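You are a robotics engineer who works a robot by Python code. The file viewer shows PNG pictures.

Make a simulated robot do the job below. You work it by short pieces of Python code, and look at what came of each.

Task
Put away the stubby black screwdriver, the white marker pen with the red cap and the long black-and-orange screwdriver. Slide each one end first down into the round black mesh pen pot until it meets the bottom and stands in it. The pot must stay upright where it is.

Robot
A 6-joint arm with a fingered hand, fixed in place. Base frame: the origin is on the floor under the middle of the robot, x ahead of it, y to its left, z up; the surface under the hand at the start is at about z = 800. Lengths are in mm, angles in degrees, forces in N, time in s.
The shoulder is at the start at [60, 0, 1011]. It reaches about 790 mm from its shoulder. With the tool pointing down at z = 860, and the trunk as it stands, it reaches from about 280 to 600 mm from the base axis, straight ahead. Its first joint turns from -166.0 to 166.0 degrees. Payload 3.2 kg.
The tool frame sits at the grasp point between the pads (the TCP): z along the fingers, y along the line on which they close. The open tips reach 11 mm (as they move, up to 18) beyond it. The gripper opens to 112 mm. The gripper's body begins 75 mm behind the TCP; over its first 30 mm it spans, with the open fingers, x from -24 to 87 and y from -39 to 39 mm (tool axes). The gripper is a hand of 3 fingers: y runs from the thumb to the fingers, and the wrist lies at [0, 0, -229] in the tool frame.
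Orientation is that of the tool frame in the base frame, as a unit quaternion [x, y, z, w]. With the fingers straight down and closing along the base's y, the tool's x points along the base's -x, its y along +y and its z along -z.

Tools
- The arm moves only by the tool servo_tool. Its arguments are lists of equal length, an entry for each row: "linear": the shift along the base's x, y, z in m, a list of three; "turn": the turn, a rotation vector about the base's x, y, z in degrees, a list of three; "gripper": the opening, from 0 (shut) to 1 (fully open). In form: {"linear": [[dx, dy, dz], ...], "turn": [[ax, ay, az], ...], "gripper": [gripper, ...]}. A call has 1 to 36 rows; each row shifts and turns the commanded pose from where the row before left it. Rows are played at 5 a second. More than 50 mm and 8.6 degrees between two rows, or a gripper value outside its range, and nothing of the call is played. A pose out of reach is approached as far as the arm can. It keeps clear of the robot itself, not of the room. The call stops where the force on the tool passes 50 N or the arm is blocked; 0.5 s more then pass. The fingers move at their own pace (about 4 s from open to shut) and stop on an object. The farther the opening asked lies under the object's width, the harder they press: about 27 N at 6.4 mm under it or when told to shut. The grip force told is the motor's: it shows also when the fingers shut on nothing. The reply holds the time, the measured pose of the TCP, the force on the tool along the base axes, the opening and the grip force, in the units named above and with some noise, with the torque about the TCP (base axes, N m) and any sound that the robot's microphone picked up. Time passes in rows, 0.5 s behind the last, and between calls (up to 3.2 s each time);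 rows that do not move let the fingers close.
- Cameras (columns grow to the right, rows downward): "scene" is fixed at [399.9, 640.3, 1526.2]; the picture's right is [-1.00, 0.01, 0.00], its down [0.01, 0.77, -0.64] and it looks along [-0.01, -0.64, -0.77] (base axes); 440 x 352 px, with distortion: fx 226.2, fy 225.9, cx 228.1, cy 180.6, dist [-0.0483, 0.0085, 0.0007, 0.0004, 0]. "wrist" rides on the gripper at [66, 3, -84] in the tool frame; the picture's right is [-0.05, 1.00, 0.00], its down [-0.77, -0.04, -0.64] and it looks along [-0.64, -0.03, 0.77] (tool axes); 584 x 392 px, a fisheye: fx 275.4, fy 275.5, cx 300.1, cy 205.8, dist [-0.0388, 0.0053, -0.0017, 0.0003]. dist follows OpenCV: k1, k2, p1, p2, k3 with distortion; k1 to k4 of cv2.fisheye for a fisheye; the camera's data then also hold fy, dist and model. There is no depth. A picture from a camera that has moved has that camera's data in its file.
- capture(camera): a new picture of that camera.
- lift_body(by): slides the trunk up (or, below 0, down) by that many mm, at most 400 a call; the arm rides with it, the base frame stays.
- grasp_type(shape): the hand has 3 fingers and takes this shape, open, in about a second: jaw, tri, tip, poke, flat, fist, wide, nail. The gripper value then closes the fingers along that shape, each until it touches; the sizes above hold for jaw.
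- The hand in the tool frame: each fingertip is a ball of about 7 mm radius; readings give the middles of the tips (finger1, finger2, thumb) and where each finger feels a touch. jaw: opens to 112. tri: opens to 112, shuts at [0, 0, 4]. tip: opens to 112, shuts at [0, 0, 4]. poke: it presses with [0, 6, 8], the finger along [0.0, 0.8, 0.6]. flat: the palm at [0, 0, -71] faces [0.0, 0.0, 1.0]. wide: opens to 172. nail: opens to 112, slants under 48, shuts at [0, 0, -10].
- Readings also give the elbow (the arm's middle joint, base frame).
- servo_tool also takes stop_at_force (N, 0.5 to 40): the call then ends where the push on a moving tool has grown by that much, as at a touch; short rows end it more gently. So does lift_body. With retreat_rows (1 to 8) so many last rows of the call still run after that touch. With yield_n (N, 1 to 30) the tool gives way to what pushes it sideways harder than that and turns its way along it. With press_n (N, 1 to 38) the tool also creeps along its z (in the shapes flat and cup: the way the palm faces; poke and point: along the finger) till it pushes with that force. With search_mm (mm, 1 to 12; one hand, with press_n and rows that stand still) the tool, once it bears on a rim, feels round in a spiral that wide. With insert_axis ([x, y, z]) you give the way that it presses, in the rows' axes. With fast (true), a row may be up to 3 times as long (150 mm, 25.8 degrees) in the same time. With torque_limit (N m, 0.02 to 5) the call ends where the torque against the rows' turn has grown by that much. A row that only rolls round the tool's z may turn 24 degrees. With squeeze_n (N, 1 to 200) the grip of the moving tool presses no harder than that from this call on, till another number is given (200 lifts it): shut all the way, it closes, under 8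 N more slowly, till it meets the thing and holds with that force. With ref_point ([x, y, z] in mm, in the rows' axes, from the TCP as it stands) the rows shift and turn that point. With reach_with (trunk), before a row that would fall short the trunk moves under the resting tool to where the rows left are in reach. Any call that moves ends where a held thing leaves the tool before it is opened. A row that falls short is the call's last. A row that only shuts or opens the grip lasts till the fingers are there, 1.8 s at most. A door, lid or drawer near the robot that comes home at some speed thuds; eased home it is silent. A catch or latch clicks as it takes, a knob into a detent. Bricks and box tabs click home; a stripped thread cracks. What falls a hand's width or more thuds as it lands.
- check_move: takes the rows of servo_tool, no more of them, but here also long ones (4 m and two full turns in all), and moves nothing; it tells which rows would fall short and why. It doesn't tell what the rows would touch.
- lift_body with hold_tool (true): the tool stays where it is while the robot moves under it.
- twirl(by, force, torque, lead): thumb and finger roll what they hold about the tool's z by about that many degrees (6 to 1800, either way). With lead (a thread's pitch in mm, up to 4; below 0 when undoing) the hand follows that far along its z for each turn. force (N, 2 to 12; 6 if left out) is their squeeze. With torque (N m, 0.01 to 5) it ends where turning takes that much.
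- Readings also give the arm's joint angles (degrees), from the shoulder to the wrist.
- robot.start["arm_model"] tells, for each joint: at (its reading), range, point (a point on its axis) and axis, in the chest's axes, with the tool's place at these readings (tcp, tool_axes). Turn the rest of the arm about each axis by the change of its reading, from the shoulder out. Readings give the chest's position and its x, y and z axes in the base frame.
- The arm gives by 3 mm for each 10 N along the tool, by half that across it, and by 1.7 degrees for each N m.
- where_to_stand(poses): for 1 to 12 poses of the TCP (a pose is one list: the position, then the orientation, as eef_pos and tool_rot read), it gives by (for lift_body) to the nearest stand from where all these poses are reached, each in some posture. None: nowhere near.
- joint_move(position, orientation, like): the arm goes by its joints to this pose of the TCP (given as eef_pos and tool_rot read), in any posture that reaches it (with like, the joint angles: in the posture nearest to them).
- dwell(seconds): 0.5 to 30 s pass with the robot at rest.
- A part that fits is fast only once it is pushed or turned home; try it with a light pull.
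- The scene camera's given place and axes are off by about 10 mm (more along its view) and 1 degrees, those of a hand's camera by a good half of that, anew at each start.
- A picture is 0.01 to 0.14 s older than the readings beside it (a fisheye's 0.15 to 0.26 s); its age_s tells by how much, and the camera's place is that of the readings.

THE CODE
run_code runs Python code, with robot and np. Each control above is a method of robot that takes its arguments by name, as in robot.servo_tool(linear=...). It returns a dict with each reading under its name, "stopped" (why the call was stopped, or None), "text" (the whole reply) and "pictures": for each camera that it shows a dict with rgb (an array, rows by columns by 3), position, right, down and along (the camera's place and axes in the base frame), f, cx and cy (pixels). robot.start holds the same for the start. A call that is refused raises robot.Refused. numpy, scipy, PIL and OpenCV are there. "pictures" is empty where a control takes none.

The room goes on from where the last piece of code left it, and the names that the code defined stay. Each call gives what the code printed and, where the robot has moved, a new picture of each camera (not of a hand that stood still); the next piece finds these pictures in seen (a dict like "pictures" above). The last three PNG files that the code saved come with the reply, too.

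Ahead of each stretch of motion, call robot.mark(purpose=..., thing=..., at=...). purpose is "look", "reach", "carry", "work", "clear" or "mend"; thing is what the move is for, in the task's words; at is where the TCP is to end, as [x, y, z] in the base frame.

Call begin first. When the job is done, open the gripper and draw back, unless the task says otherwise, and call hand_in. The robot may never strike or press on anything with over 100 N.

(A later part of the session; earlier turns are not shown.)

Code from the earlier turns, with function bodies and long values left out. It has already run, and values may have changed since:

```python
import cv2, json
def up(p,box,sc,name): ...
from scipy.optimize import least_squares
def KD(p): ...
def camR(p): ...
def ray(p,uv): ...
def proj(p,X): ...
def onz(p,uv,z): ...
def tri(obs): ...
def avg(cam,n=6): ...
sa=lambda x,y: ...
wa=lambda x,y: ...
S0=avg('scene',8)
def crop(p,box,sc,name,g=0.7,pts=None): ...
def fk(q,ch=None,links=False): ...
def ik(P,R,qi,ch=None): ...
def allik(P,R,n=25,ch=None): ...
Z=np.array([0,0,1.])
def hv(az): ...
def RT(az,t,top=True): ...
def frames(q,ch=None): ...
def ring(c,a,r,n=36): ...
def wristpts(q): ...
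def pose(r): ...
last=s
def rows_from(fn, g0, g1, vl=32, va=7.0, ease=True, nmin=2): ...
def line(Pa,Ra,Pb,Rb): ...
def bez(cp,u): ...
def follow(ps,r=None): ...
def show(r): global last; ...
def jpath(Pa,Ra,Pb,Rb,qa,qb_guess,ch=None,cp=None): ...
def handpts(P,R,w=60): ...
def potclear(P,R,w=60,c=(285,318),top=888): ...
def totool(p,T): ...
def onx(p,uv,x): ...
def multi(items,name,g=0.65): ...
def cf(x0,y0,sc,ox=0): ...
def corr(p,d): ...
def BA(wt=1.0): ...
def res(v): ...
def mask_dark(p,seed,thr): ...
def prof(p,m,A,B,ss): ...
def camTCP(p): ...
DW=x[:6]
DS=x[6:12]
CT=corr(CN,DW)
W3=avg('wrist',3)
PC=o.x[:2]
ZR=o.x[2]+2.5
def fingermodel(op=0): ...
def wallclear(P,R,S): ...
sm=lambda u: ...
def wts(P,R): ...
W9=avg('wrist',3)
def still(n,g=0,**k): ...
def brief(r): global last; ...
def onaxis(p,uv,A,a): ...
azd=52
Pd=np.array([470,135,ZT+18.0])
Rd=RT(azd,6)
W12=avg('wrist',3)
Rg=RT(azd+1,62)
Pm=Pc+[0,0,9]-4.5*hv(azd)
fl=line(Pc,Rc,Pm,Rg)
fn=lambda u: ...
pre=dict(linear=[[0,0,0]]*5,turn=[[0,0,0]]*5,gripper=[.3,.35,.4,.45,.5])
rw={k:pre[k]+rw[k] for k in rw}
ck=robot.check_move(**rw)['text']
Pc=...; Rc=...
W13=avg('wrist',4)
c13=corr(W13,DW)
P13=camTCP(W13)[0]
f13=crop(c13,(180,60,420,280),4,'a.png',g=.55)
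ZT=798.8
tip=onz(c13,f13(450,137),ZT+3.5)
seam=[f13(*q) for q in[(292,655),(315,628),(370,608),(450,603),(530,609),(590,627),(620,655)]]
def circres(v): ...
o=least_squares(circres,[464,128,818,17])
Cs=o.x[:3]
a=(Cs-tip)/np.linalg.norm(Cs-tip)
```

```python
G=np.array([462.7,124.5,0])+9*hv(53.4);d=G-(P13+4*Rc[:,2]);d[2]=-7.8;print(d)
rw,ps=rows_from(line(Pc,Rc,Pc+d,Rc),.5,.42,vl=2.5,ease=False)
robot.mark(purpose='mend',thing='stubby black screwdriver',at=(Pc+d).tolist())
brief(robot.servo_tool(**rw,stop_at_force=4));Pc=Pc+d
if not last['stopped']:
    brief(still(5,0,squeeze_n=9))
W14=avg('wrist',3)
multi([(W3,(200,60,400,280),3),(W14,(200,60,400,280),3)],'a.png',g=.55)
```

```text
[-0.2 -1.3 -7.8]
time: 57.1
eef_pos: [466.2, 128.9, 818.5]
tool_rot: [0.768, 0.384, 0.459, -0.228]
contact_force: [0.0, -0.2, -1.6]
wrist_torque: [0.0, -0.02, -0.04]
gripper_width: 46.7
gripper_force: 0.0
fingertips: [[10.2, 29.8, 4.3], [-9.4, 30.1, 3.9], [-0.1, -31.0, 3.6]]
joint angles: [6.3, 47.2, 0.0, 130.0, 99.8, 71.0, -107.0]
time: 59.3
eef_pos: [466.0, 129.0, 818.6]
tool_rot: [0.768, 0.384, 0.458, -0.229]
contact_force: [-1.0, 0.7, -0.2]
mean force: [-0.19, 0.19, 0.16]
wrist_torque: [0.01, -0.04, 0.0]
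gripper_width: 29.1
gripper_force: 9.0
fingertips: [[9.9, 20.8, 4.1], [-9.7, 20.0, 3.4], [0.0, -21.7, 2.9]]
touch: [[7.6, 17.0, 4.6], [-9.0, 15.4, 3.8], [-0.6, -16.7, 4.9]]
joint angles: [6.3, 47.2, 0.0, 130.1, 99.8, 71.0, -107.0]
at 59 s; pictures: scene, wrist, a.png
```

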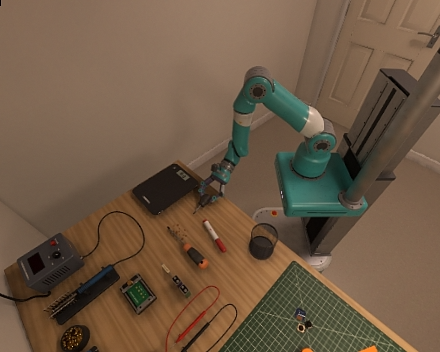

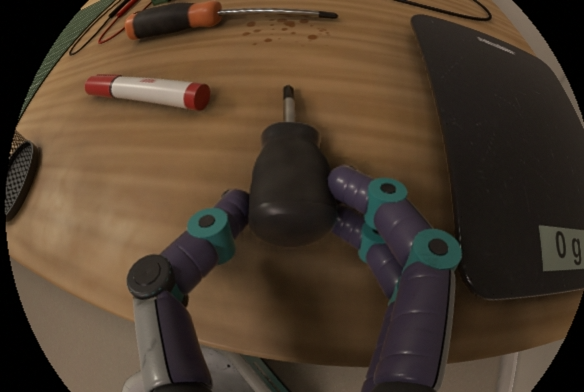

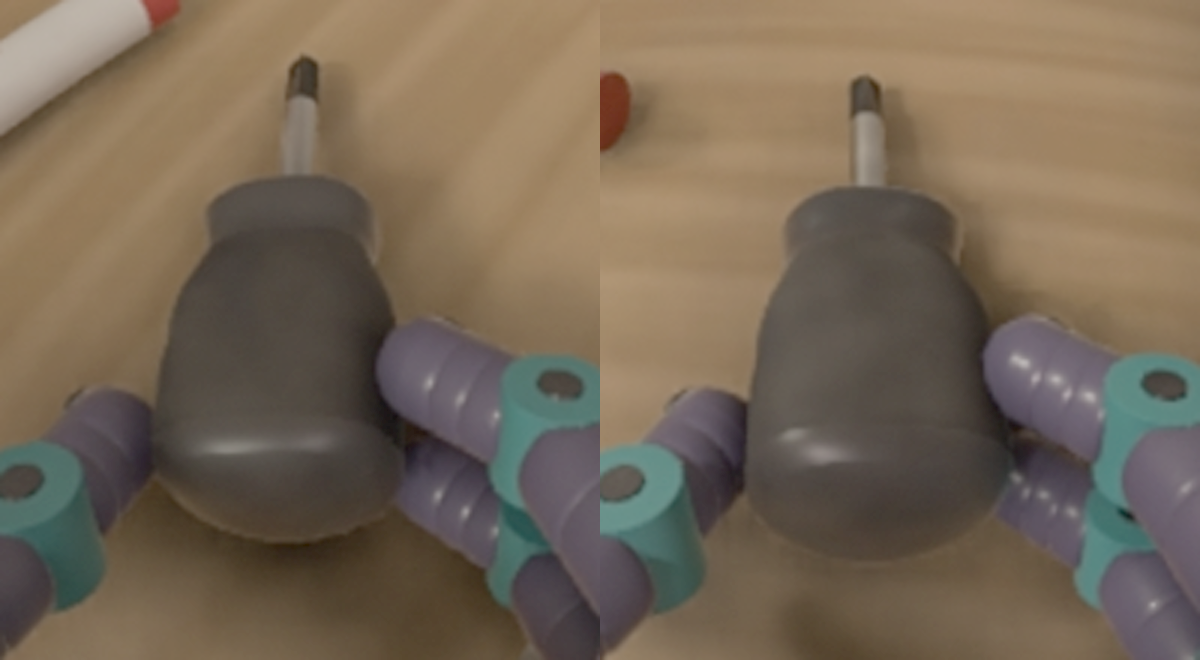

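```python
robot.mark(purpose='carry',thing='stubby black screwdriver',at=(Pc+[0,0,8]).tolist())
brief(robot.servo_tool(linear=[[0,0,d/1000] for d in(2,3,3,0,0,0,0,0)],turn=[[0,0,0]]*8,gripper=[0]*8));Pc=Pc+[0,0,8]
W15=avg('wrist',3)
multi([(W14,(200,60,400,280),3),(W15,(200,60,400,280),3)],'a.png',g=.55)
```

```text
time: 61.0
eef_pos: [465.2, 130.8, 827.2]
tool_rot: [0.767, 0.381, 0.462, -0.231]
contact_force: [0.2, 0.5, -0.5]
mean force: [0.19, 0.19, -0.84]
wrist_torque: [-0.04, -0.01, -0.03]
gripper_width: 29.0
gripper_force: 8.7
fingertips: [[9.9, 20.8, 4.1], [-9.7, 20.0, 3.4], [0.0, -21.7, 2.9]]
touch: [[7.2, 16.5, 4.8], [-7.8, 16.0, 4.1], [-1.2, -16.4, 4.6]]
joint angles: [6.2, 45.7, 0.0, 130.7, 99.4, 70.9, -105.8]
at 61 s; pictures: scene, wrist, a.png
```

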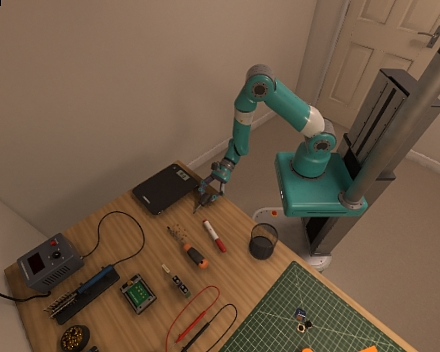

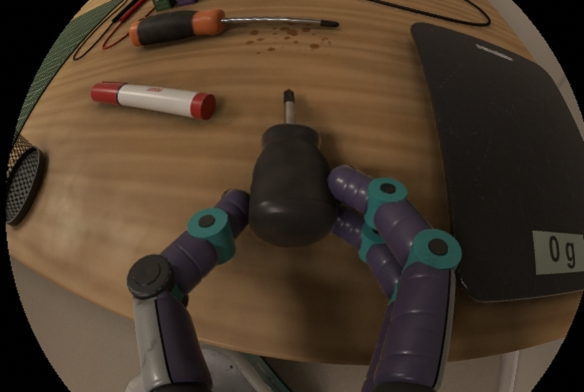

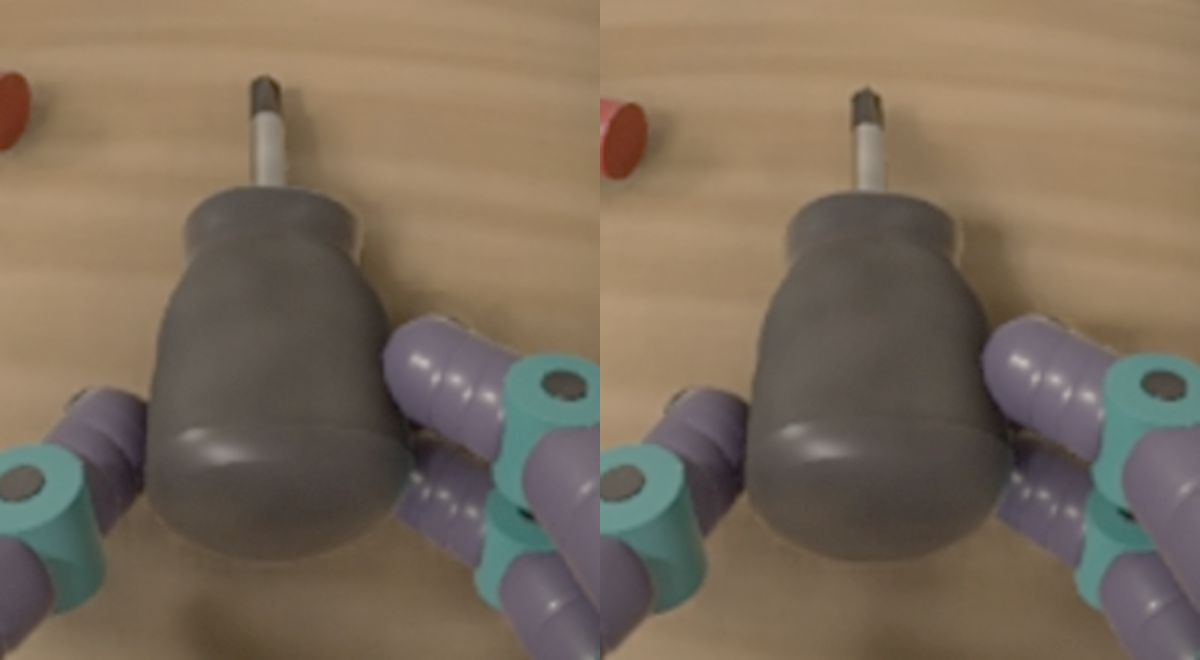

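```python
def tip_in_tool(uv,L,c0=(0,0,3.6)):
    d=ray(CT,uv);o=CT['position']-np.array(c0);b=o@d
    return CT['position']+d*(-b+np.sqrt(b*b-o@o+L*L))
tipT=tip_in_tool(cf(200,60,3,600)(867,87),80);print(tipT)
t0=Pc+Rc@tipT;print(t0);t1=np.array([503,178,ZT+14])
def fn(u):
    R=RT(53,62-62*u);return t0+(t1-t0)*u-R@tipT,R
rw,ps=rows_from(fn,0,0,vl=10,va=5);follow(ps)
ck=robot.check_move(**rw)['text'];print(ck)
if ck.startswith('every'):
    robot.mark(purpose='carry',thing='stubby black screwdriver',at=ps[-1][0].tolist())
    brief(robot.servo_tool(**rw));Pc,Rc=ps[-1]
W16=avg('wrist',3)
multi([(W15,(200,60,400,280),3),(W16,(200,60,400,280),3)],'a.png',g=.55)
```

```text
[25.8 -1.6 79.3]
[514.4 196.8 811.5]
0 [466.2 130.2 825.9] [   6.   46.  130.   99.   71. -106.] 0.0
3 [466.7 130.2 840.2] [  3.  37. 130. 100.  53. -88.] 0.0
6 [469.6 133.3 858.6] [ -4.  29. 123.  79.  32. -48.] 0.0
9 [475.1 139.7 874.2] [-10.  28. 111.  28.  32.   9.] 0.0
12 [482.5 148.8 886.2] [-16.  32.  95.  -5.  53.  34.] 0.0
15 [488.7 156.4 892.1] [-20.  39.  80. -20.  71.  37.] 0.0
every row is in reach
fingertips at the last pose, as now bent (base frame): [[511.0, 151.0, 889.0], [499.0, 135.0, 889.0], [470.0, 169.0, 890.0]]
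time: 64.4
eef_pos: [488.3, 155.9, 892.7]
tool_rot: [0.895, 0.446, -0.001, 0.001]
contact_force: [1.0, 0.2, 0.3]
wrist_torque: [0.01, 0.0, -0.01]
gripper_width: 29.0
gripper_force: 9.3
fingertips: [[9.9, 20.8, 4.1], [-9.7, 20.0, 3.4], [0.0, -21.7, 2.9]]
touch: [[7.6, 16.9, 4.7], [-9.5, 16.4, 4.3], [-0.9, -18.1, 3.9]]
joint angles: [-19.9, 38.6, 0.0, 80.6, -19.9, 71.6, 37.0]
at 64 s; pictures: scene, wrist, a.png
```

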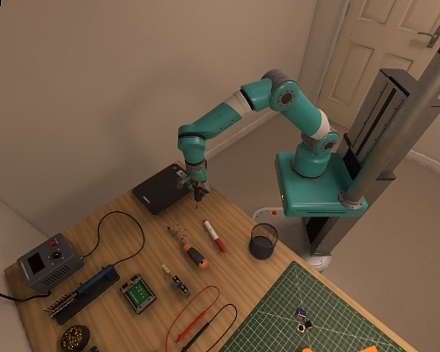

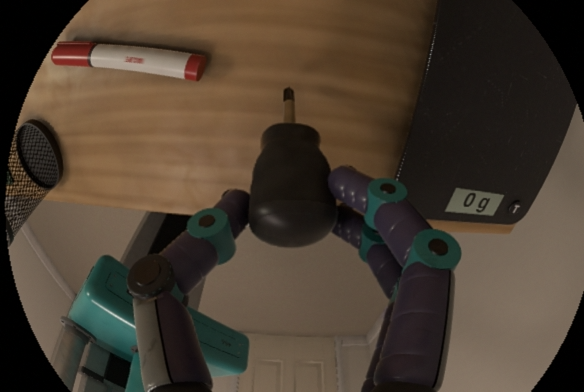

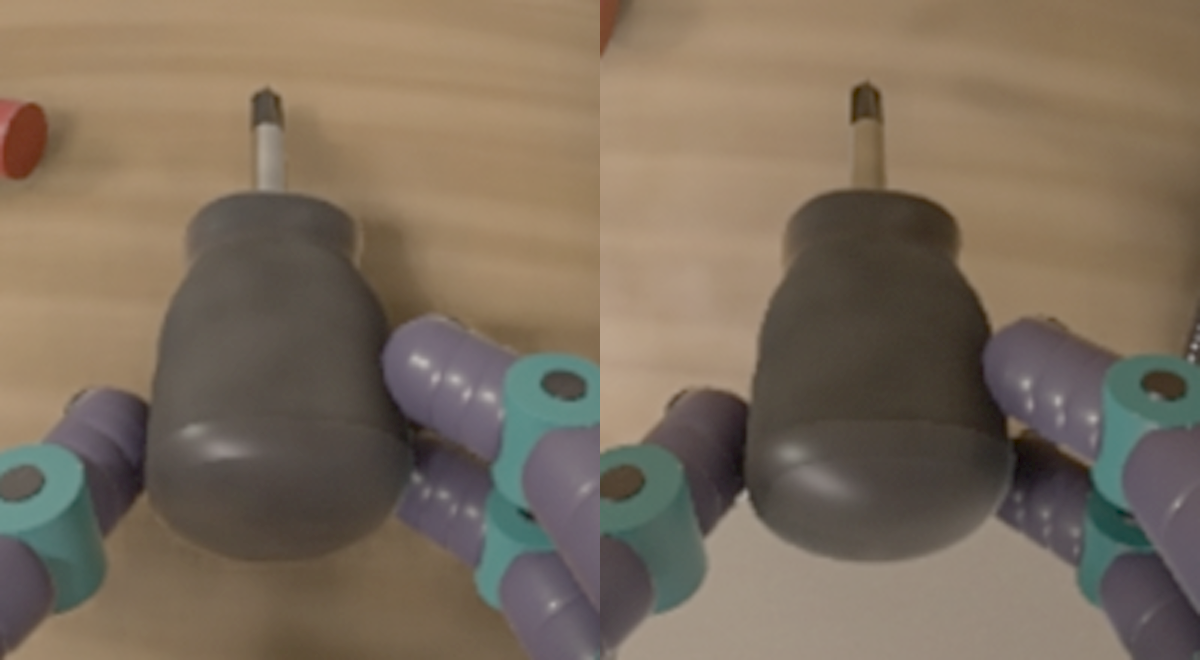

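```python
tipT=tip_in_tool(cf(200,60,3,600)(867,81),80);print(tipT)
def fingermodel(op=0):
    S=[]
    for xx,tp,dp,pp in[(10,(20.5,4.0),(32.6,-11.5),(40,-38)),(-10,(20.3,3.8),(32.4,-11.5),(40,-38)),(0,(-21.7,2.9),(-28.5,-13.5),(-40.5,-39))]:
        sg=np.sign(tp[0]);tp=np.array([xx,tp[0]+sg*op,tp[1]]);dp=np.array([xx,dp[0]+sg*op*.7,dp[1]]);pp=np.array([xx,pp[0]+sg*op*.35,pp[1]])
        for u in np.linspace(0,1,6):S.append([*(tp+(dp-tp)*u),6.9]);S.append([*(dp+(pp-dp)*u),7.0])
        for e in(-7.5,7.5):S+=[[*q,0] for q in ring(dp+[e,0,0],(1,0,0),6.6,16)]
    return np.array(S)
AZ=75;S0_,S4=fingermodel(0),fingermodel(3)
for tilt in(3,6,9,12,15):
    R=RT(AZ,-tilt);best=None;z=ZT+2.5-(R@tipT)[2]
    for du in np.arange(-10,6,.5):
        for dv in np.arange(-6,7,.5):
            P=np.r_[PC,z]+du*hv(AZ)+dv*hv(AZ+90);cl=wallclear(P,R,S4)
            if best is None or cl>best[0]:best=(cl,wallclear(P,R,S0_),du,dv,z,*((P+R@tipT-np.r_[PC,0])@np.array([hv(AZ),hv(AZ+90)]).T))
    print(tilt,np.array(best))
Ri=RT(AZ,-10);Pa=np.r_[PC,990]-4*hv(AZ)+3*hv(AZ+90)
fl=line(Pc,Rc,Pa,Ri);fn=lambda u:(bez([Pc,(470,210,950),(365,315,1015),Pa+[25,0,15],Pa],u),fl(u)[1])
rw,ps=rows_from(fn,0,0,vl=18,va=5);follow(ps+[(Pa-[0,0,50],Ri),(Pa-[0,0,105],Ri)])
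tp=[(round(np.linalg.norm((P+R@tipT)[:2]-PC)),round((P+R@tipT)[2])) for P,R in ps];print(tp)
ck=robot.check_move(**rw)['text'];print(ck)
if ck.startswith('every') and all(z>905 for r,z in tp if r<65):
    robot.mark(purpose='carry',thing='stubby black screwdriver',at=[*Pa[:2].tolist(),885])
    brief(robot.servo_tool(**rw));Pc,Rc=Pa,Ri
    W17=avg('wrist',2);W17=avg('wrist',4);S17=avg('scene',4);P17,R17=camTCP(W17);print(Pc,P17);c17=corr(W17,DW)
    pp=np.vstack([ring((*PC,ZR-2.5),Z,39.2),ring((*PC,ZT+2),Z,39.2),[P17+R17@tipT]])
    f17=crop(c17,(180,0,420,260),4,'a.png',pts=pp,g=.55);crop(corr(S17,DS),(230,170,330,270),8,'b.png',pts=pp)
```

```text
[27.2 -1.5 78.8]
3 [ -3.3  -1.4  -1.    3.5 881.4  22.1   5. ]
6 [ -3.3  -1.4  -1.5   3.5 882.5  17.3   5. ]
9 [ -2.9  -1.   -3.    3.5 883.4  11.6   5. ]
12 [ -2.9  -1.   -3.5   3.5 884.    6.7   5. ]
15 [ -2.6  -0.9  -6.5   3.5 884.5  -0.6   5. ]
0 [488.7 156.4 892.1] [-20.  39.  80. -20.  71.  37.] 0.0
3 [475.3 182.4 917.1] [-24.  37.  78. -23.  78.  37.] 0.0
6 [447.5 218.1 946.1] [-30.  35.  76. -26.  85.  38.] 0.0
9 [413.2 252.1 969.9] [-37.  32.  75. -29.  91.  39.] 0.0
12 [373.4 283.1 988.3] [-43.  30.  74. -31.  96.  40.] 0.0
15 [327.4 308.7 998.8] [-50.  29.  75. -33. 100.  42.] 0.0
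18 [280.7 320.8 993.2] [-57.  27.  79. -34. 100.  43.] 0.0
21 [274.3 321.  885. ] [-58.  34.  92. -24.  75.  54.] 0.0
[(268, 813), (264, 818), (255, 827), (242, 838), (229, 848), (215, 857), (200, 866), (185, 874), (170, 882), (154, 889), (138, 896), (122, 902), (106, 907), (89, 912), (72, 915), (55, 917), (38, 918), (21, 915), (12, 911), (10, 908)]
every row is in reach
fingertips at the last pose, as now bent (base frame): [[296.0, 324.0, 985.0], [291.0, 305.0, 989.0], [252.0, 326.0, 988.0]]
time: 68.6
eef_pos: [272.7, 320.7, 991.4]
tool_rot: [0.791, 0.605, -0.07, 0.051]
contact_force: [-0.1, 0.0, -0.6]
wrist_torque: [0.02, 0.01, -0.02]
gripper_width: 29.0
gripper_force: 9.1
fingertips: [[9.9, 20.8, 4.1], [-9.7, 20.0, 3.4], [0.0, -21.7, 2.9]]
touch: [[8.3, 16.3, 4.5], [-9.2, 15.0, 4.1], [-1.3, -16.8, 3.7]]
joint angles: [-58.0, 26.5, 0.0, 80.3, -33.4, 99.8, 43.1]
[274.3 321.  990. ] [272.6 319.8 990. ]
at 69 s; pictures: scene, wrist, a.png, b.png
```

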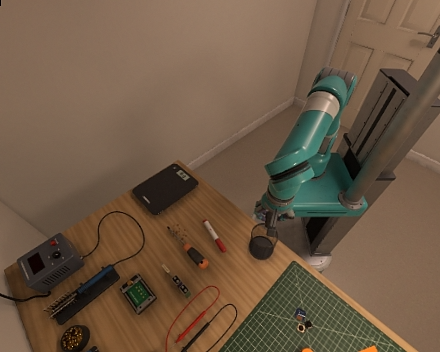

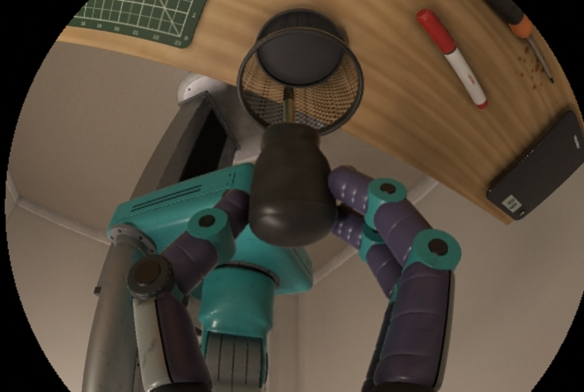

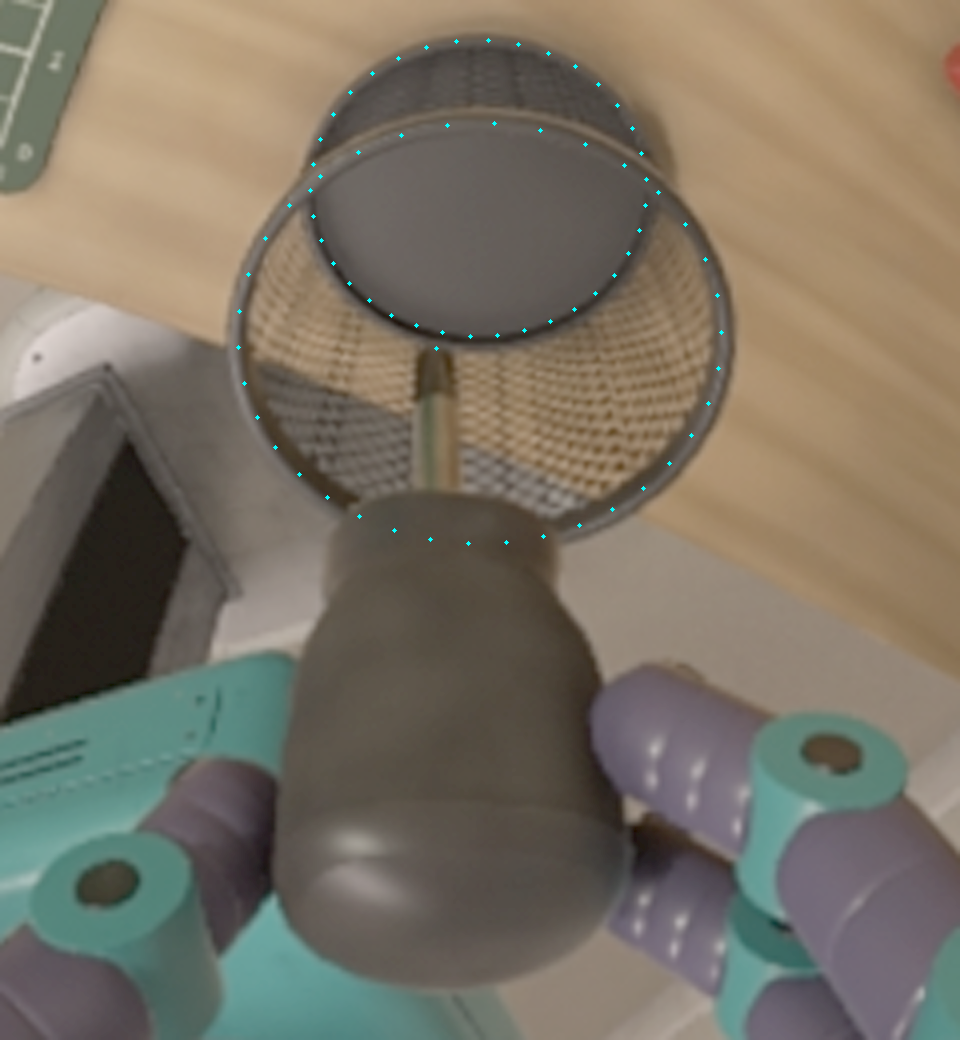

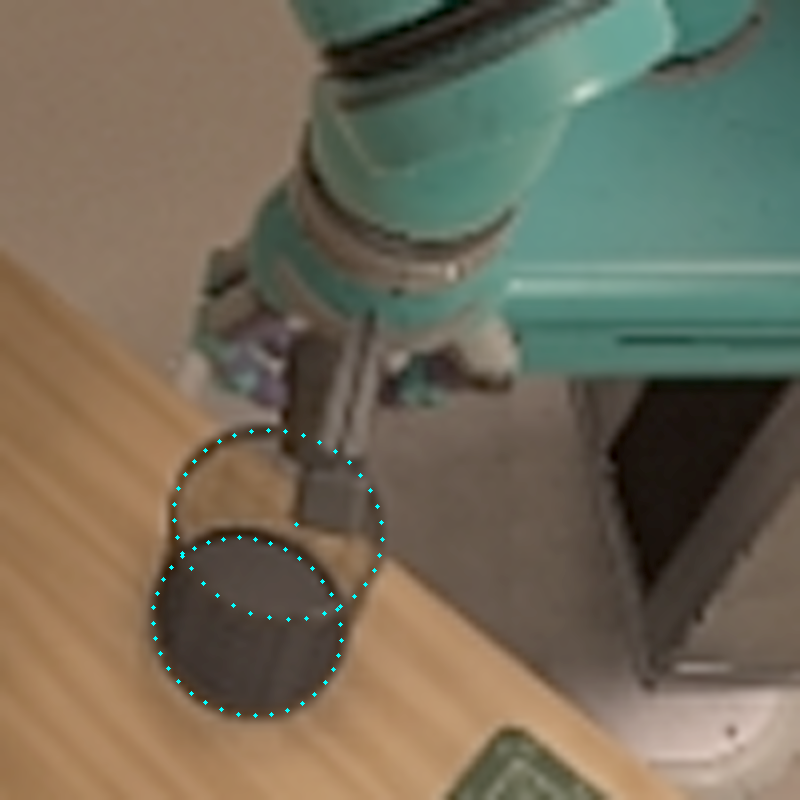

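```python
Pc=(P17+pose(last)[0])/2
Pb=np.r_[PC,899]-3.5*hv(AZ)+3.3*hv(AZ+90)
rw,ps=rows_from(line(Pc,Rc,Pb,Rc),0,0,vl=11)
brief(robot.servo_tool(**rw));Pc=Pb
W18=avg('wrist',2);W18=avg('wrist',3);P18,R18=camTCP(W18);print(Pc,P18);c18=corr(W18,DW)
pp=np.vstack([ring((*PC,ZR),Z,39.2),ring((*PC,ZT+2),Z,39.2),[P18+R18@tipT]])
f18=crop(c18,(160,20,440,290),4,'a.png',pts=pp,g=.55)
```

```text
time: 71.4
eef_pos: [274.6, 322.1, 899.6]
tool_rot: [0.792, 0.605, -0.071, 0.052]
contact_force: [0.4, -0.4, -0.7]
wrist_torque: [0.0, 0.0, 0.0]
gripper_width: 29.0
gripper_force: 9.2
fingertips: [[9.9, 20.8, 4.1], [-9.7, 20.0, 3.4], [0.0, -21.7, 2.9]]
touch: [[8.6, 17.1, 4.6], [-8.8, 16.2, 4.5], [-0.8, -16.5, 3.7]]
joint angles: [-57.9, 32.9, 0.0, 90.4, -25.2, 78.4, 52.4]
[274.1 321.6 899. ] [274.9 322.9 897.2]
at 71 s; pictures: scene, wrist, a.png
```

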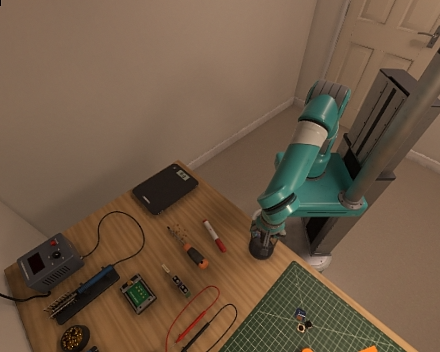

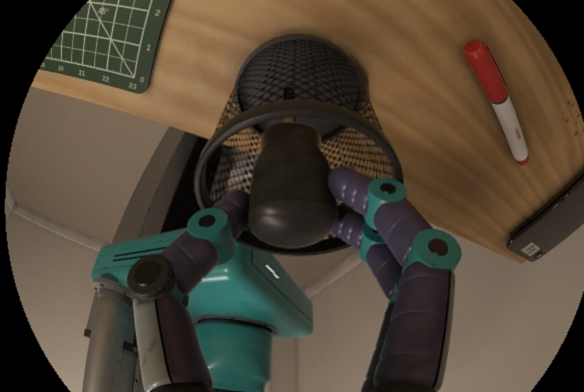

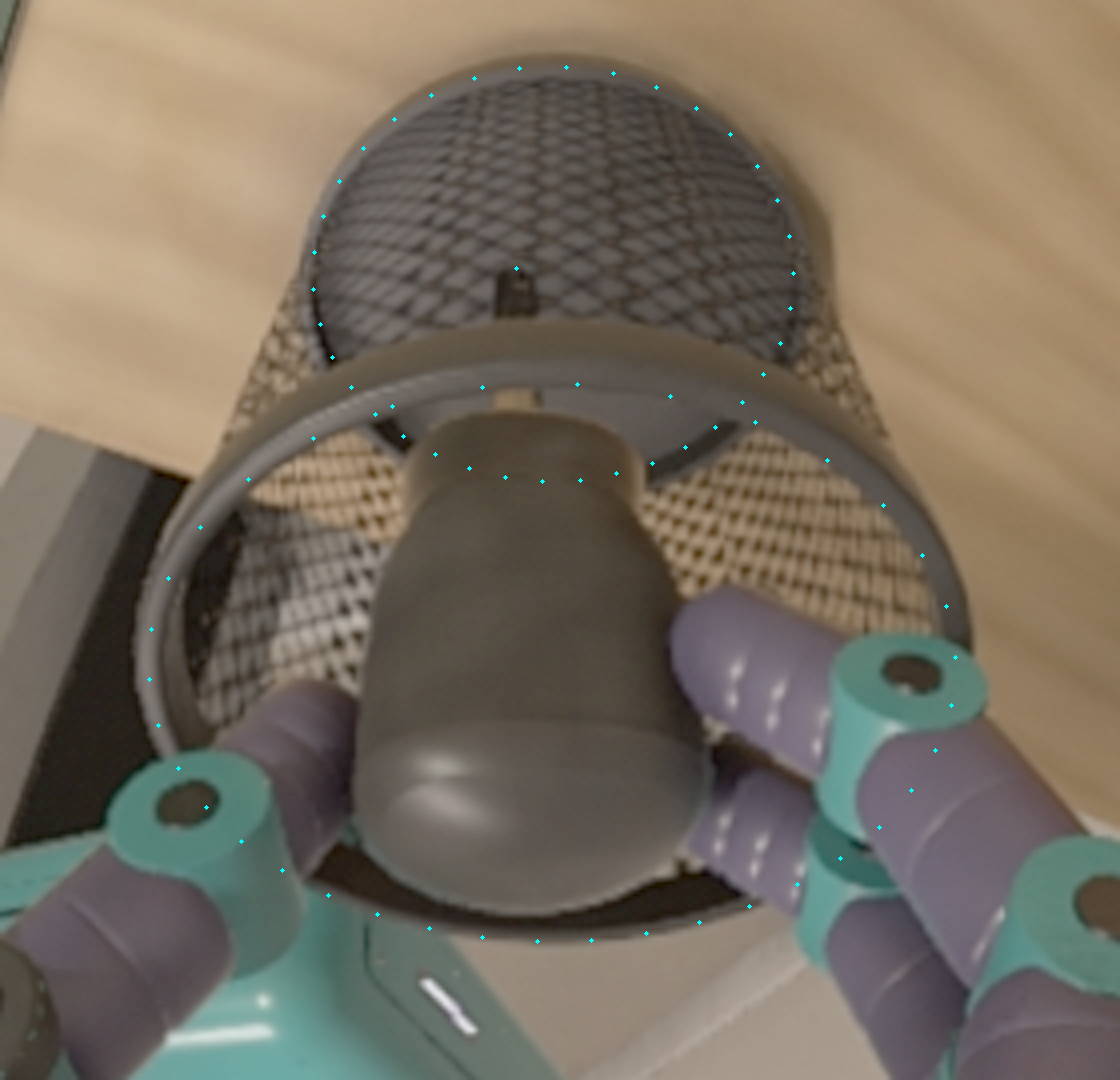

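```python
n=12
brief(robot.servo_tool(linear=[[0,0,-.0015]]*n,turn=[[0,0,0]]*n,gripper=[0]*n,stop_at_force=2.5))
W19=avg('wrist',2);W19=avg('wrist',3);P19,R19=camTCP(W19);print(P19,(P19+R19@tipT));c19=corr(W19,DW)
pp=np.vstack([ring((*PC,ZR),Z,39.2),ring((*PC,ZT+2),Z,39.2),[P19+R19@tipT]])
f19=crop(c19,(160,20,440,290),4,'a.png',pts=pp,g=.55)
```

```text
time: 72.7
eef_pos: [273.6, 322.5, 896.5]
tool_rot: [0.792, 0.605, -0.07, 0.052]
contact_force: [-0.2, -0.4, -0.2]
wrist_torque: [0.0, -0.05, 0.04]
gripper_width: 28.6
gripper_force: 8.3
fingertips: [[9.9, 20.8, 4.1], [-9.7, 20.0, 3.4], [0.0, -21.7, 2.9]]
touch: [[8.2, 17.9, 5.4], [-8.8, 16.6, 3.5], [-0.8, -17.0, 4.3]]
joint angles: [-57.9, 33.0, 0.0, 90.9, -24.9, 77.6, 52.7]
stopped in row 4: the force on the tool changed by as much as was asked; the commanded pose now lies on the row's line, as far along as the tool got
[274.5 321.5 895.5] [276.4 334.6 813.1]
at 73 s; pictures: scene, wrist, a.png
```

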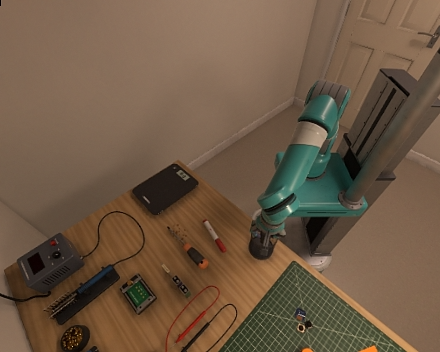

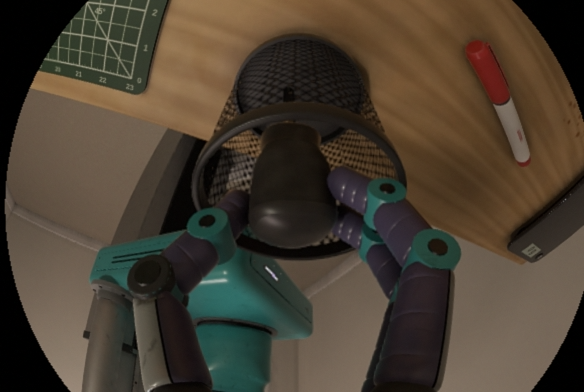

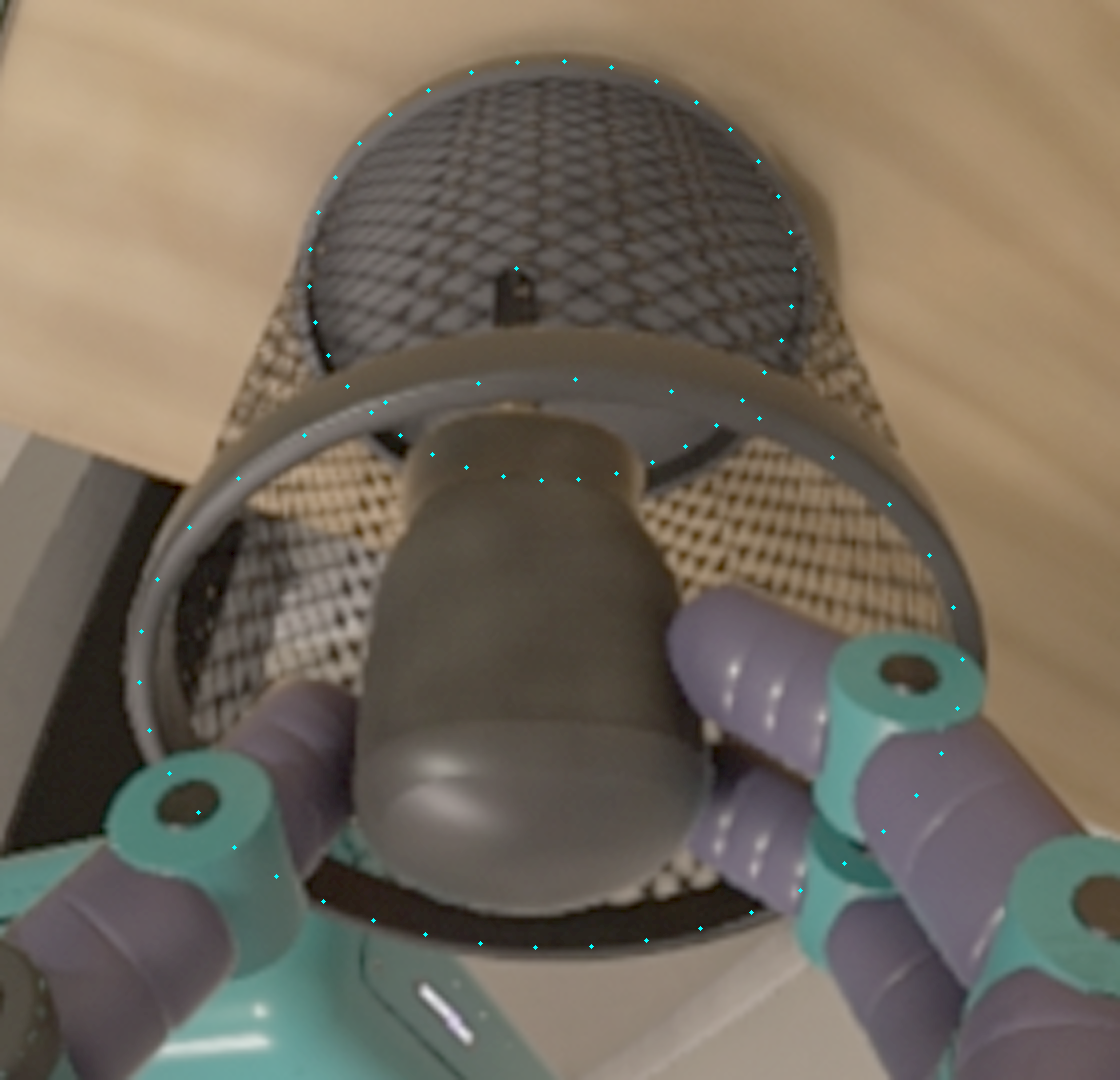

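```python
brief(robot.dwell(seconds=0.8))
W20=avg('wrist',3)
multi([(W18,(300,130,430,280),5),(W20,(300,130,430,280),5)],'a.png',g=.55)
S20=avg('scene',5)
multi([(S0,(240,205,290,265),12),(S20,(240,205,290,265),12)],'b.png',g=.55)
```

```text
time: 73.5
eef_pos: [273.7, 322.5, 896.5]
tool_rot: [0.792, 0.605, -0.07, 0.051]
contact_force: [-0.1, -0.3, -0.9]
mean force: [-0.4, 0.09, -0.64]
wrist_torque: [-0.03, -0.01, -0.03]
gripper_width: 28.6
gripper_force: 9.1
fingertips: [[9.9, 20.8, 4.1], [-9.7, 20.0, 3.4], [0.0, -21.7, 2.9]]
touch: [[8.3, 16.9, 5.2], [-8.6, 15.8, 4.6], [-0.5, -17.0, 4.2]]
joint angles: [-57.8, 33.0, 0.0, 90.9, -24.9, 77.6, 52.7]
at 73 s; pictures: scene, wrist, a.png, b.png
```

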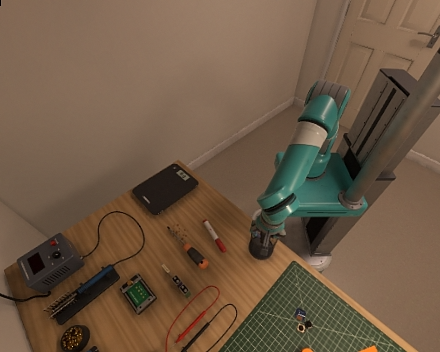

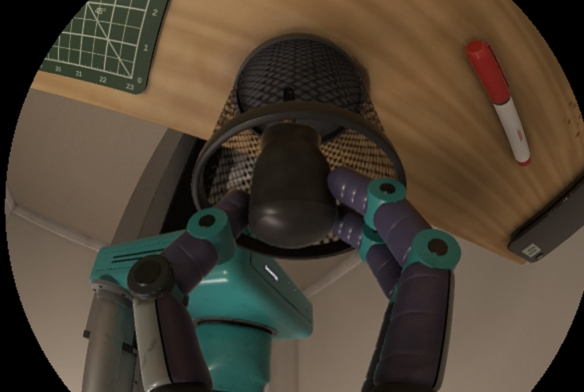

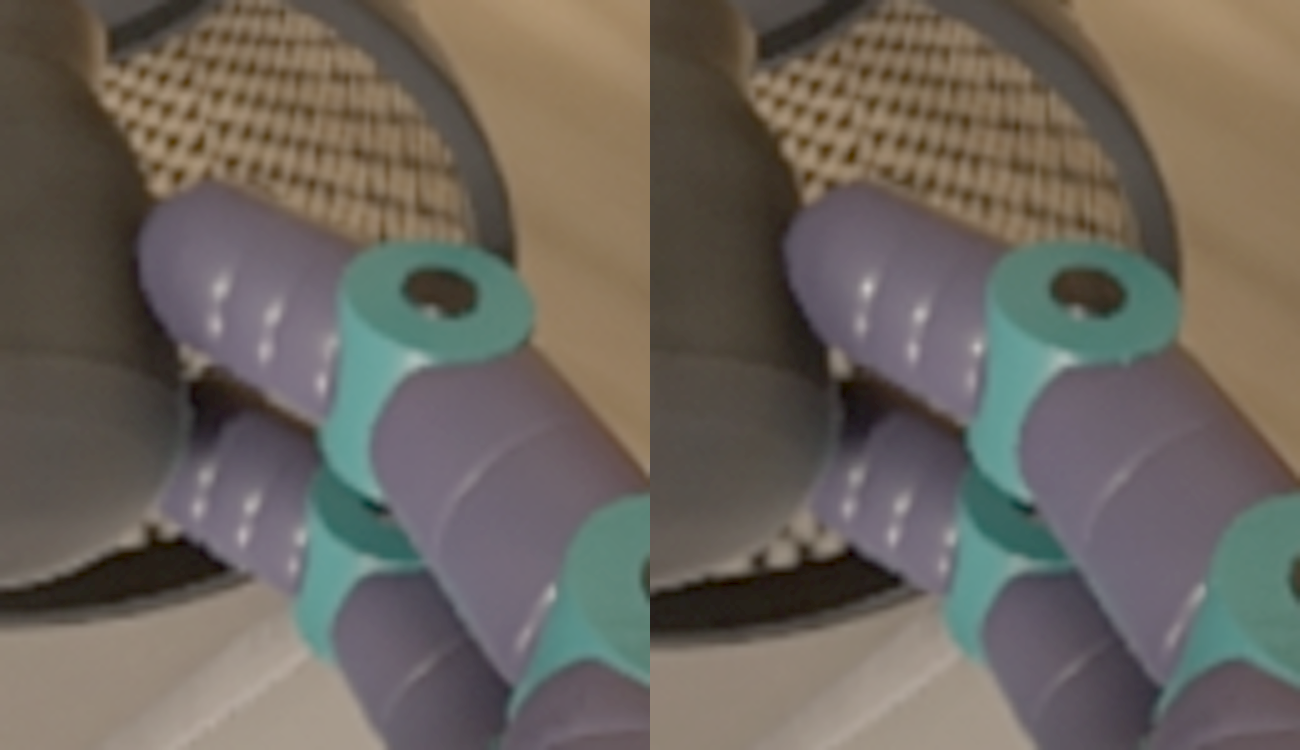

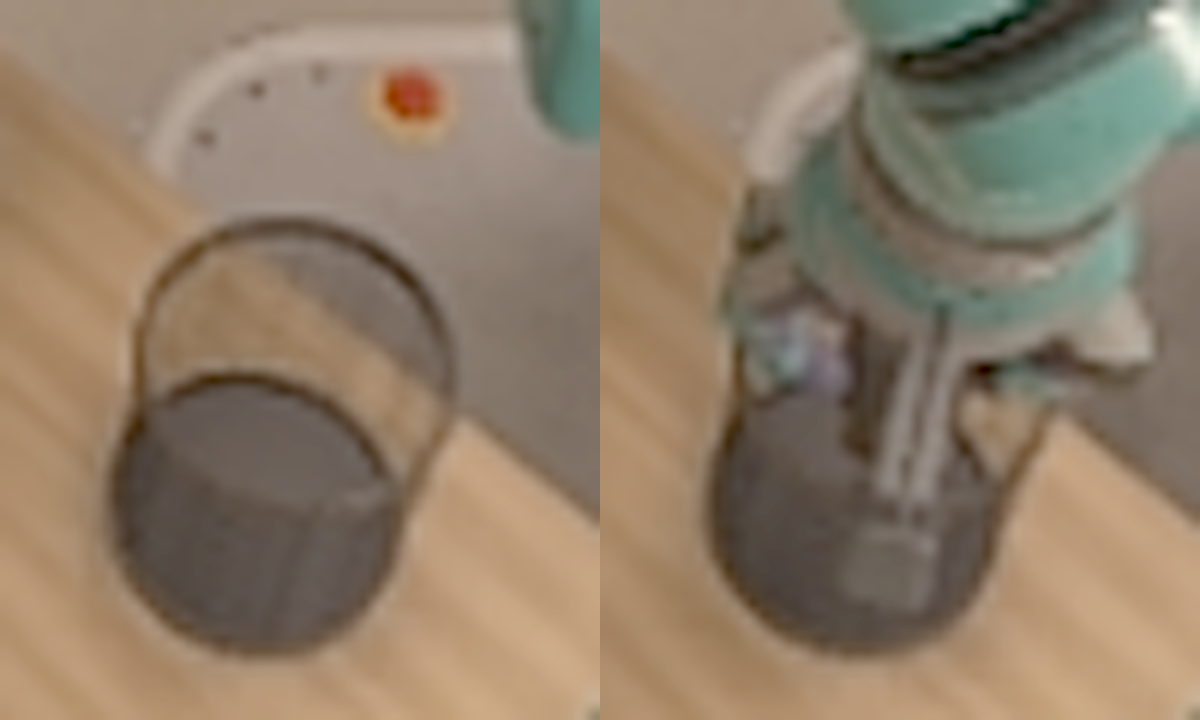

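```python
n=10
brief(robot.servo_tool(linear=[[0,0,-.0013]]*n,turn=[[0,0,0]]*n,gripper=[0]*n,stop_at_force=4))
W21=avg('wrist',1);W21=avg('wrist',3);P21,R21=camTCP(W21);print(P21,(P21+R21@tipT));c21=corr(W21,DW)
pp=np.vstack([ring((*PC,ZR),Z,39.2),ring((*PC,ZT+2),Z,39.2),[P21+R21@tipT]])
crop(c21,(160,20,440,290),4,'a.png',pts=pp,g=.55)
```

```text
time: 74.6
eef_pos: [273.6, 322.1, 896.0]
tool_rot: [0.792, 0.605, -0.07, 0.052]
contact_force: [-0.4, -0.4, 1.0]
wrist_torque: [0.01, -0.08, 0.02]
gripper_width: 28.4
gripper_force: 9.3
fingertips: [[9.9, 20.8, 4.1], [-10.2, 20.9, 5.4], [0.0, -21.7, 2.9]]
touch: [[8.1, 17.8, 5.5], [-9.2, 16.2, 3.3], [-1.0, -18.3, 2.9]]
joint angles: [-57.9, 33.0, 0.0, 91.2, -24.9, 77.3, 52.8]
stopped in row 3: the force on the tool changed by as much as was asked; the commanded pose now lies on the row's line, as far along as the tool got
[274.6 321.2 894.9] [276.5 334.3 812.6]
at 75 s; pictures: scene, wrist, a.png
```

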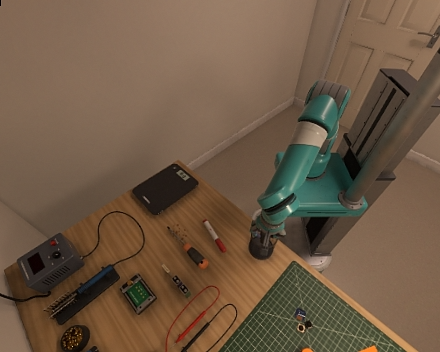

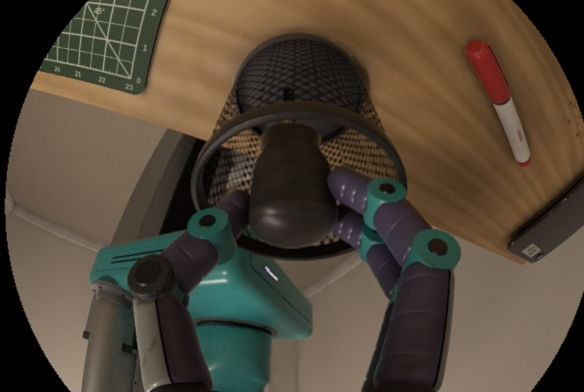

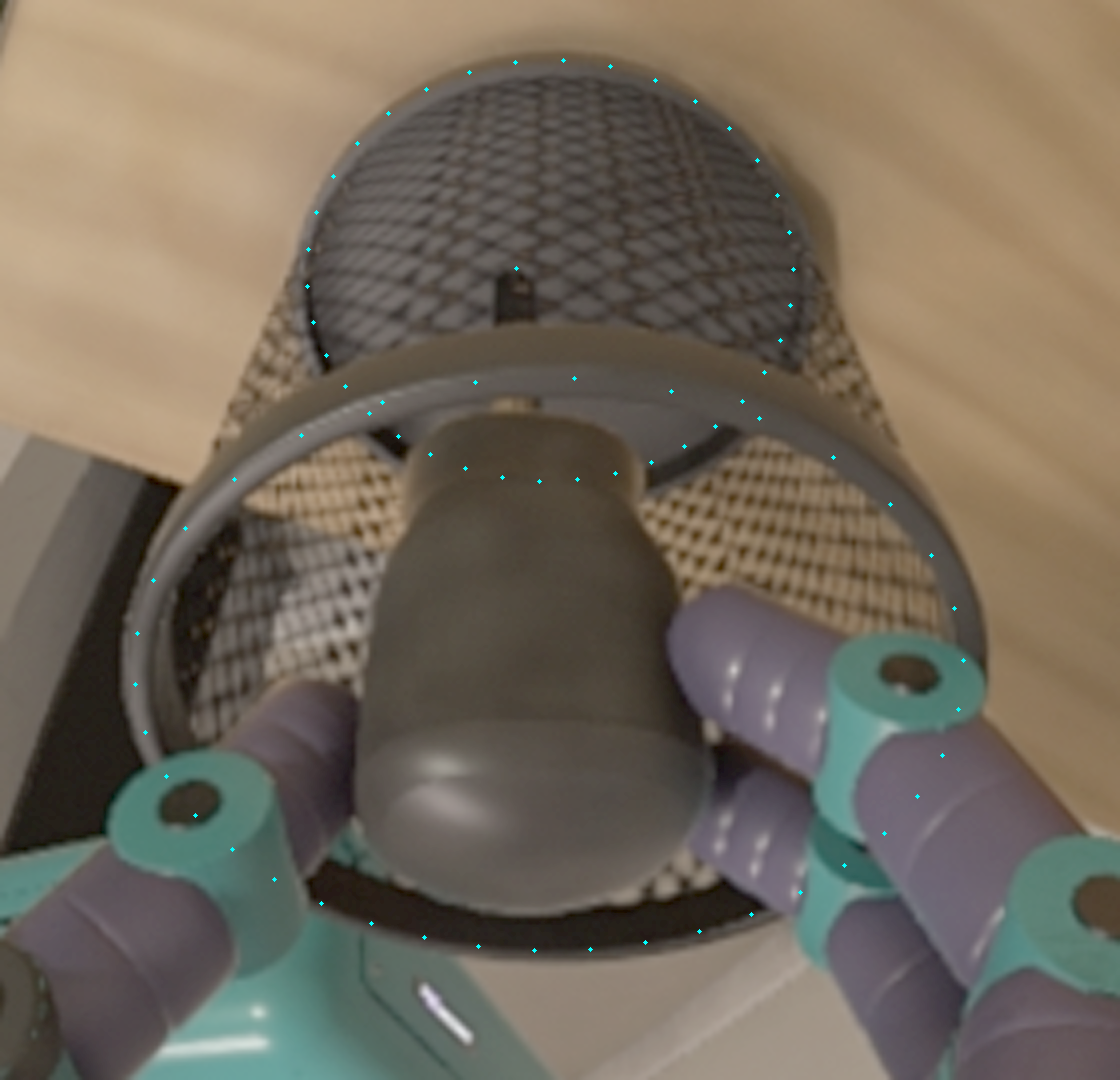

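```python
f21=cf(160,20,4)
rim=[f21(*q) for q in[(135,660),(150,575),(200,500),(300,428),(420,388),(560,374),(700,392),(820,440),(920,515),(968,600),(560,951),(700,938),(400,935)]]
o=least_squares(lambda v:np.r_[np.linalg.norm(onz(c21,rim,v[2])[:,:2]-v[:2],axis=1)-v[3],(v[3]-39.8)*2],[278,324,896,39.8]);print(o.x,np.std(o.fun))
PCl=o.x[:2];ZRl=o.x[2]
def wc(P,R,S,ri,zr):
    w=P+S[:,:3]@R.T;r=np.linalg.norm(w[:,:2]-PCl,axis=1);dz=w[:,2]-zr
    d=np.where(dz<0,ri-r,np.hypot(np.maximum(ri-r,0)+np.maximum(r-41,0),dz));return (d-S[:,3])
for ri,zr in[(38.2,ZRl+.5),(36.5,ZRl+2)]:
    print(ri,'now',wc(P21,R21,S0_,ri,zr).reshape(3,-1).min(1),(P21[:2]-PCl)@np.array([hv(AZ)[:2],hv(AZ+90)[:2]]).T)
    for tilt in(4,7,10,13):
        R=RT(AZ,-tilt);best=None
        for du in np.arange(-8,4,1.):
            for dv in np.arange(1,8,1.):
                z=900
                while z>880 and wc(np.r_[PCl,z-.5]+du*hv(AZ)+dv*hv(AZ+90),R,S0_,ri,zr).min()>0:z-=.5
                if best is None or z<best[0]:best=(z,du,dv,z+(R@tipT)[2])
        print(tilt,np.array(best))
```

```text
[278.8 324.1 895.9  39.8] 0.3132462482883203
38.2 now [2.7 5.2 3.6] [-3.9  3.4]
4 [888.   -4.    4.  807.5]
7 [887.5  -4.    4.  806. ]
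10 [888.   -6.    4.  805.7]
13 [888.   -8.    3.  805.1]
36.5 now [0.8 3.  1.4] [-3.9  3.4]
4 [891.5  -3.    3.  811. ]
7 [892.5  -6.    3.  811. ]
10 [893.5  -8.    3.  811.2]
13 [894.   -6.    4.  811.1]
at 75 s; pictures: none, as the robot has not moved
```

```python
def shift(A,B,box):
    x0,y0,x1,y1=box;a=A['rgb'].astype(np.float32).mean(2);b=B['rgb'].astype(np.float32).mean(2)
    M=np.array([[1,0,x0],[0,1,y0]],np.float32)
    try:
        cc,M=cv2.findTransformECC(a[y0:y1,x0:x1],b,M,cv2.MOTION_TRANSLATION,(3,100,1e-6),None,1);return np.round(M[:,2]-[x0,y0],2).astype(float).round(2).tolist()
    except Exception as e:return None
for n,b in[('f1 dip',(376,181,398,196)),('f1 tip',(333,176,360,200)),('f2 tip',(338,220,358,238)),('th dip',(196,213,218,229)),('highlight',(256,205,290,232)),('flange L',(258,136,268,150)),('handle R',(316,148,328,160))]:
    print(n,shift(W18,W20,b),shift(W18,W21,b))
multi([(W18,(265,70,315,135),9),(W20,(265,70,315,135),9),(W21,(265,70,315,135),9)],'a.png',g=.45)
```

```text
f1 dip [-0.41, 0.04] [-0.64, 0.1]
f1 tip [-0.59, 0.02] [-0.74, -0.08]
f2 tip [0.0, 0.01] [0.21, -0.09]
th dip [0.06, -0.02] [0.48, 0.01]
highlight [-0.02, 0.01] [0.28, 0.03]
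flange L [-0.3, 1.36] [-0.45, 1.74]
handle R [0.54, 1.46] [0.61, 1.63]
at 75 s; pictures: a.png
```

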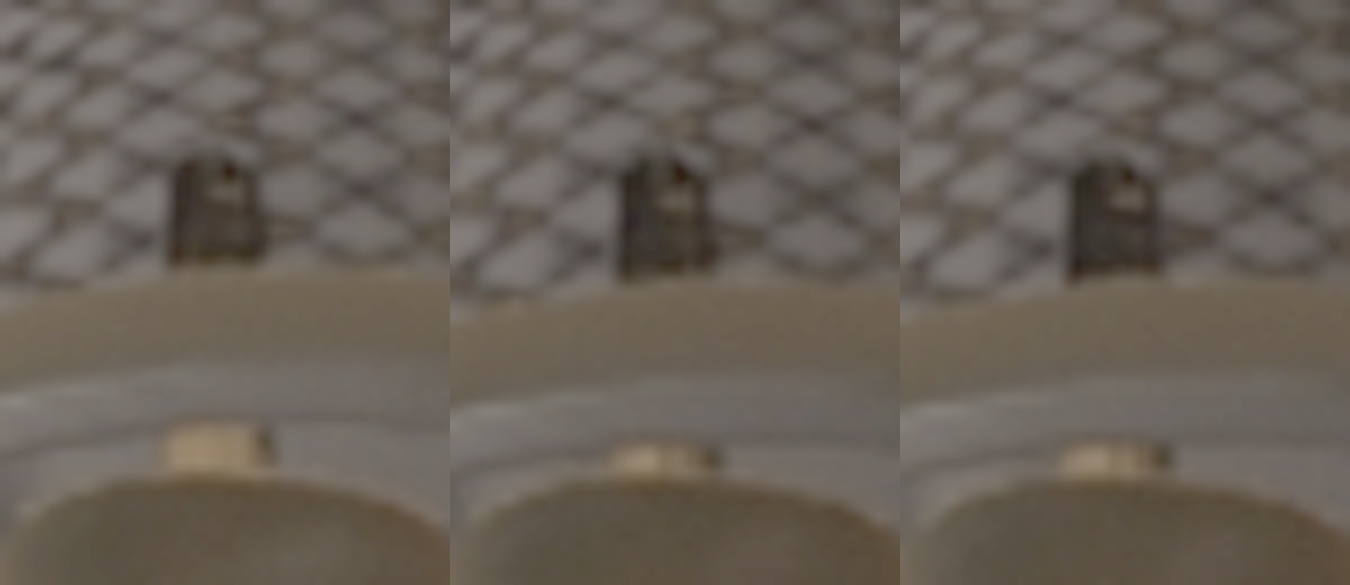

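```python
Pc=(P21+pose(last)[0])/2
robot.mark(purpose='clear',thing='stubby black screwdriver',at=(Pc+[0,0,2]).tolist())
brief(robot.servo_tool(linear=[[0,0,.0007],[0,0,.0007],[0,0,.0006],[0,0,0],[0,0,0],[0,0,0]],turn=[[0,0,0]]*6,gripper=[29.5/112]*2+[32.7/112]*4));Pc=Pc+[0,0,2]
W22=avg('wrist',2);W22=avg('wrist',3);c22=corr(W22,DW)
pp=np.vstack([ring((*PC,ZR),Z,39.2),ring((*PC,ZT+2),Z,39.2)])
crop(c22,(160,20,440,290),4,'a.png',pts=pp,g=.55)
```

```text
time: 76.0
eef_pos: [275.3, 321.2, 897.9]
tool_rot: [0.792, 0.605, -0.07, 0.051]
contact_force: [0.4, -0.1, -1.1]
mean force: [-0.15, 0.05, -0.04]
wrist_torque: [-0.02, -0.02, -0.03]
gripper_width: 31.4
gripper_force: 0.0
fingertips: [[9.6, 22.6, 5.1], [-10.0, 23.0, 5.7], [-0.1, -24.5, 3.1]]
joint angles: [-57.8, 32.9, 0.0, 90.9, -25.0, 77.9, 52.5]
at 76 s; pictures: scene, wrist, a.png
```

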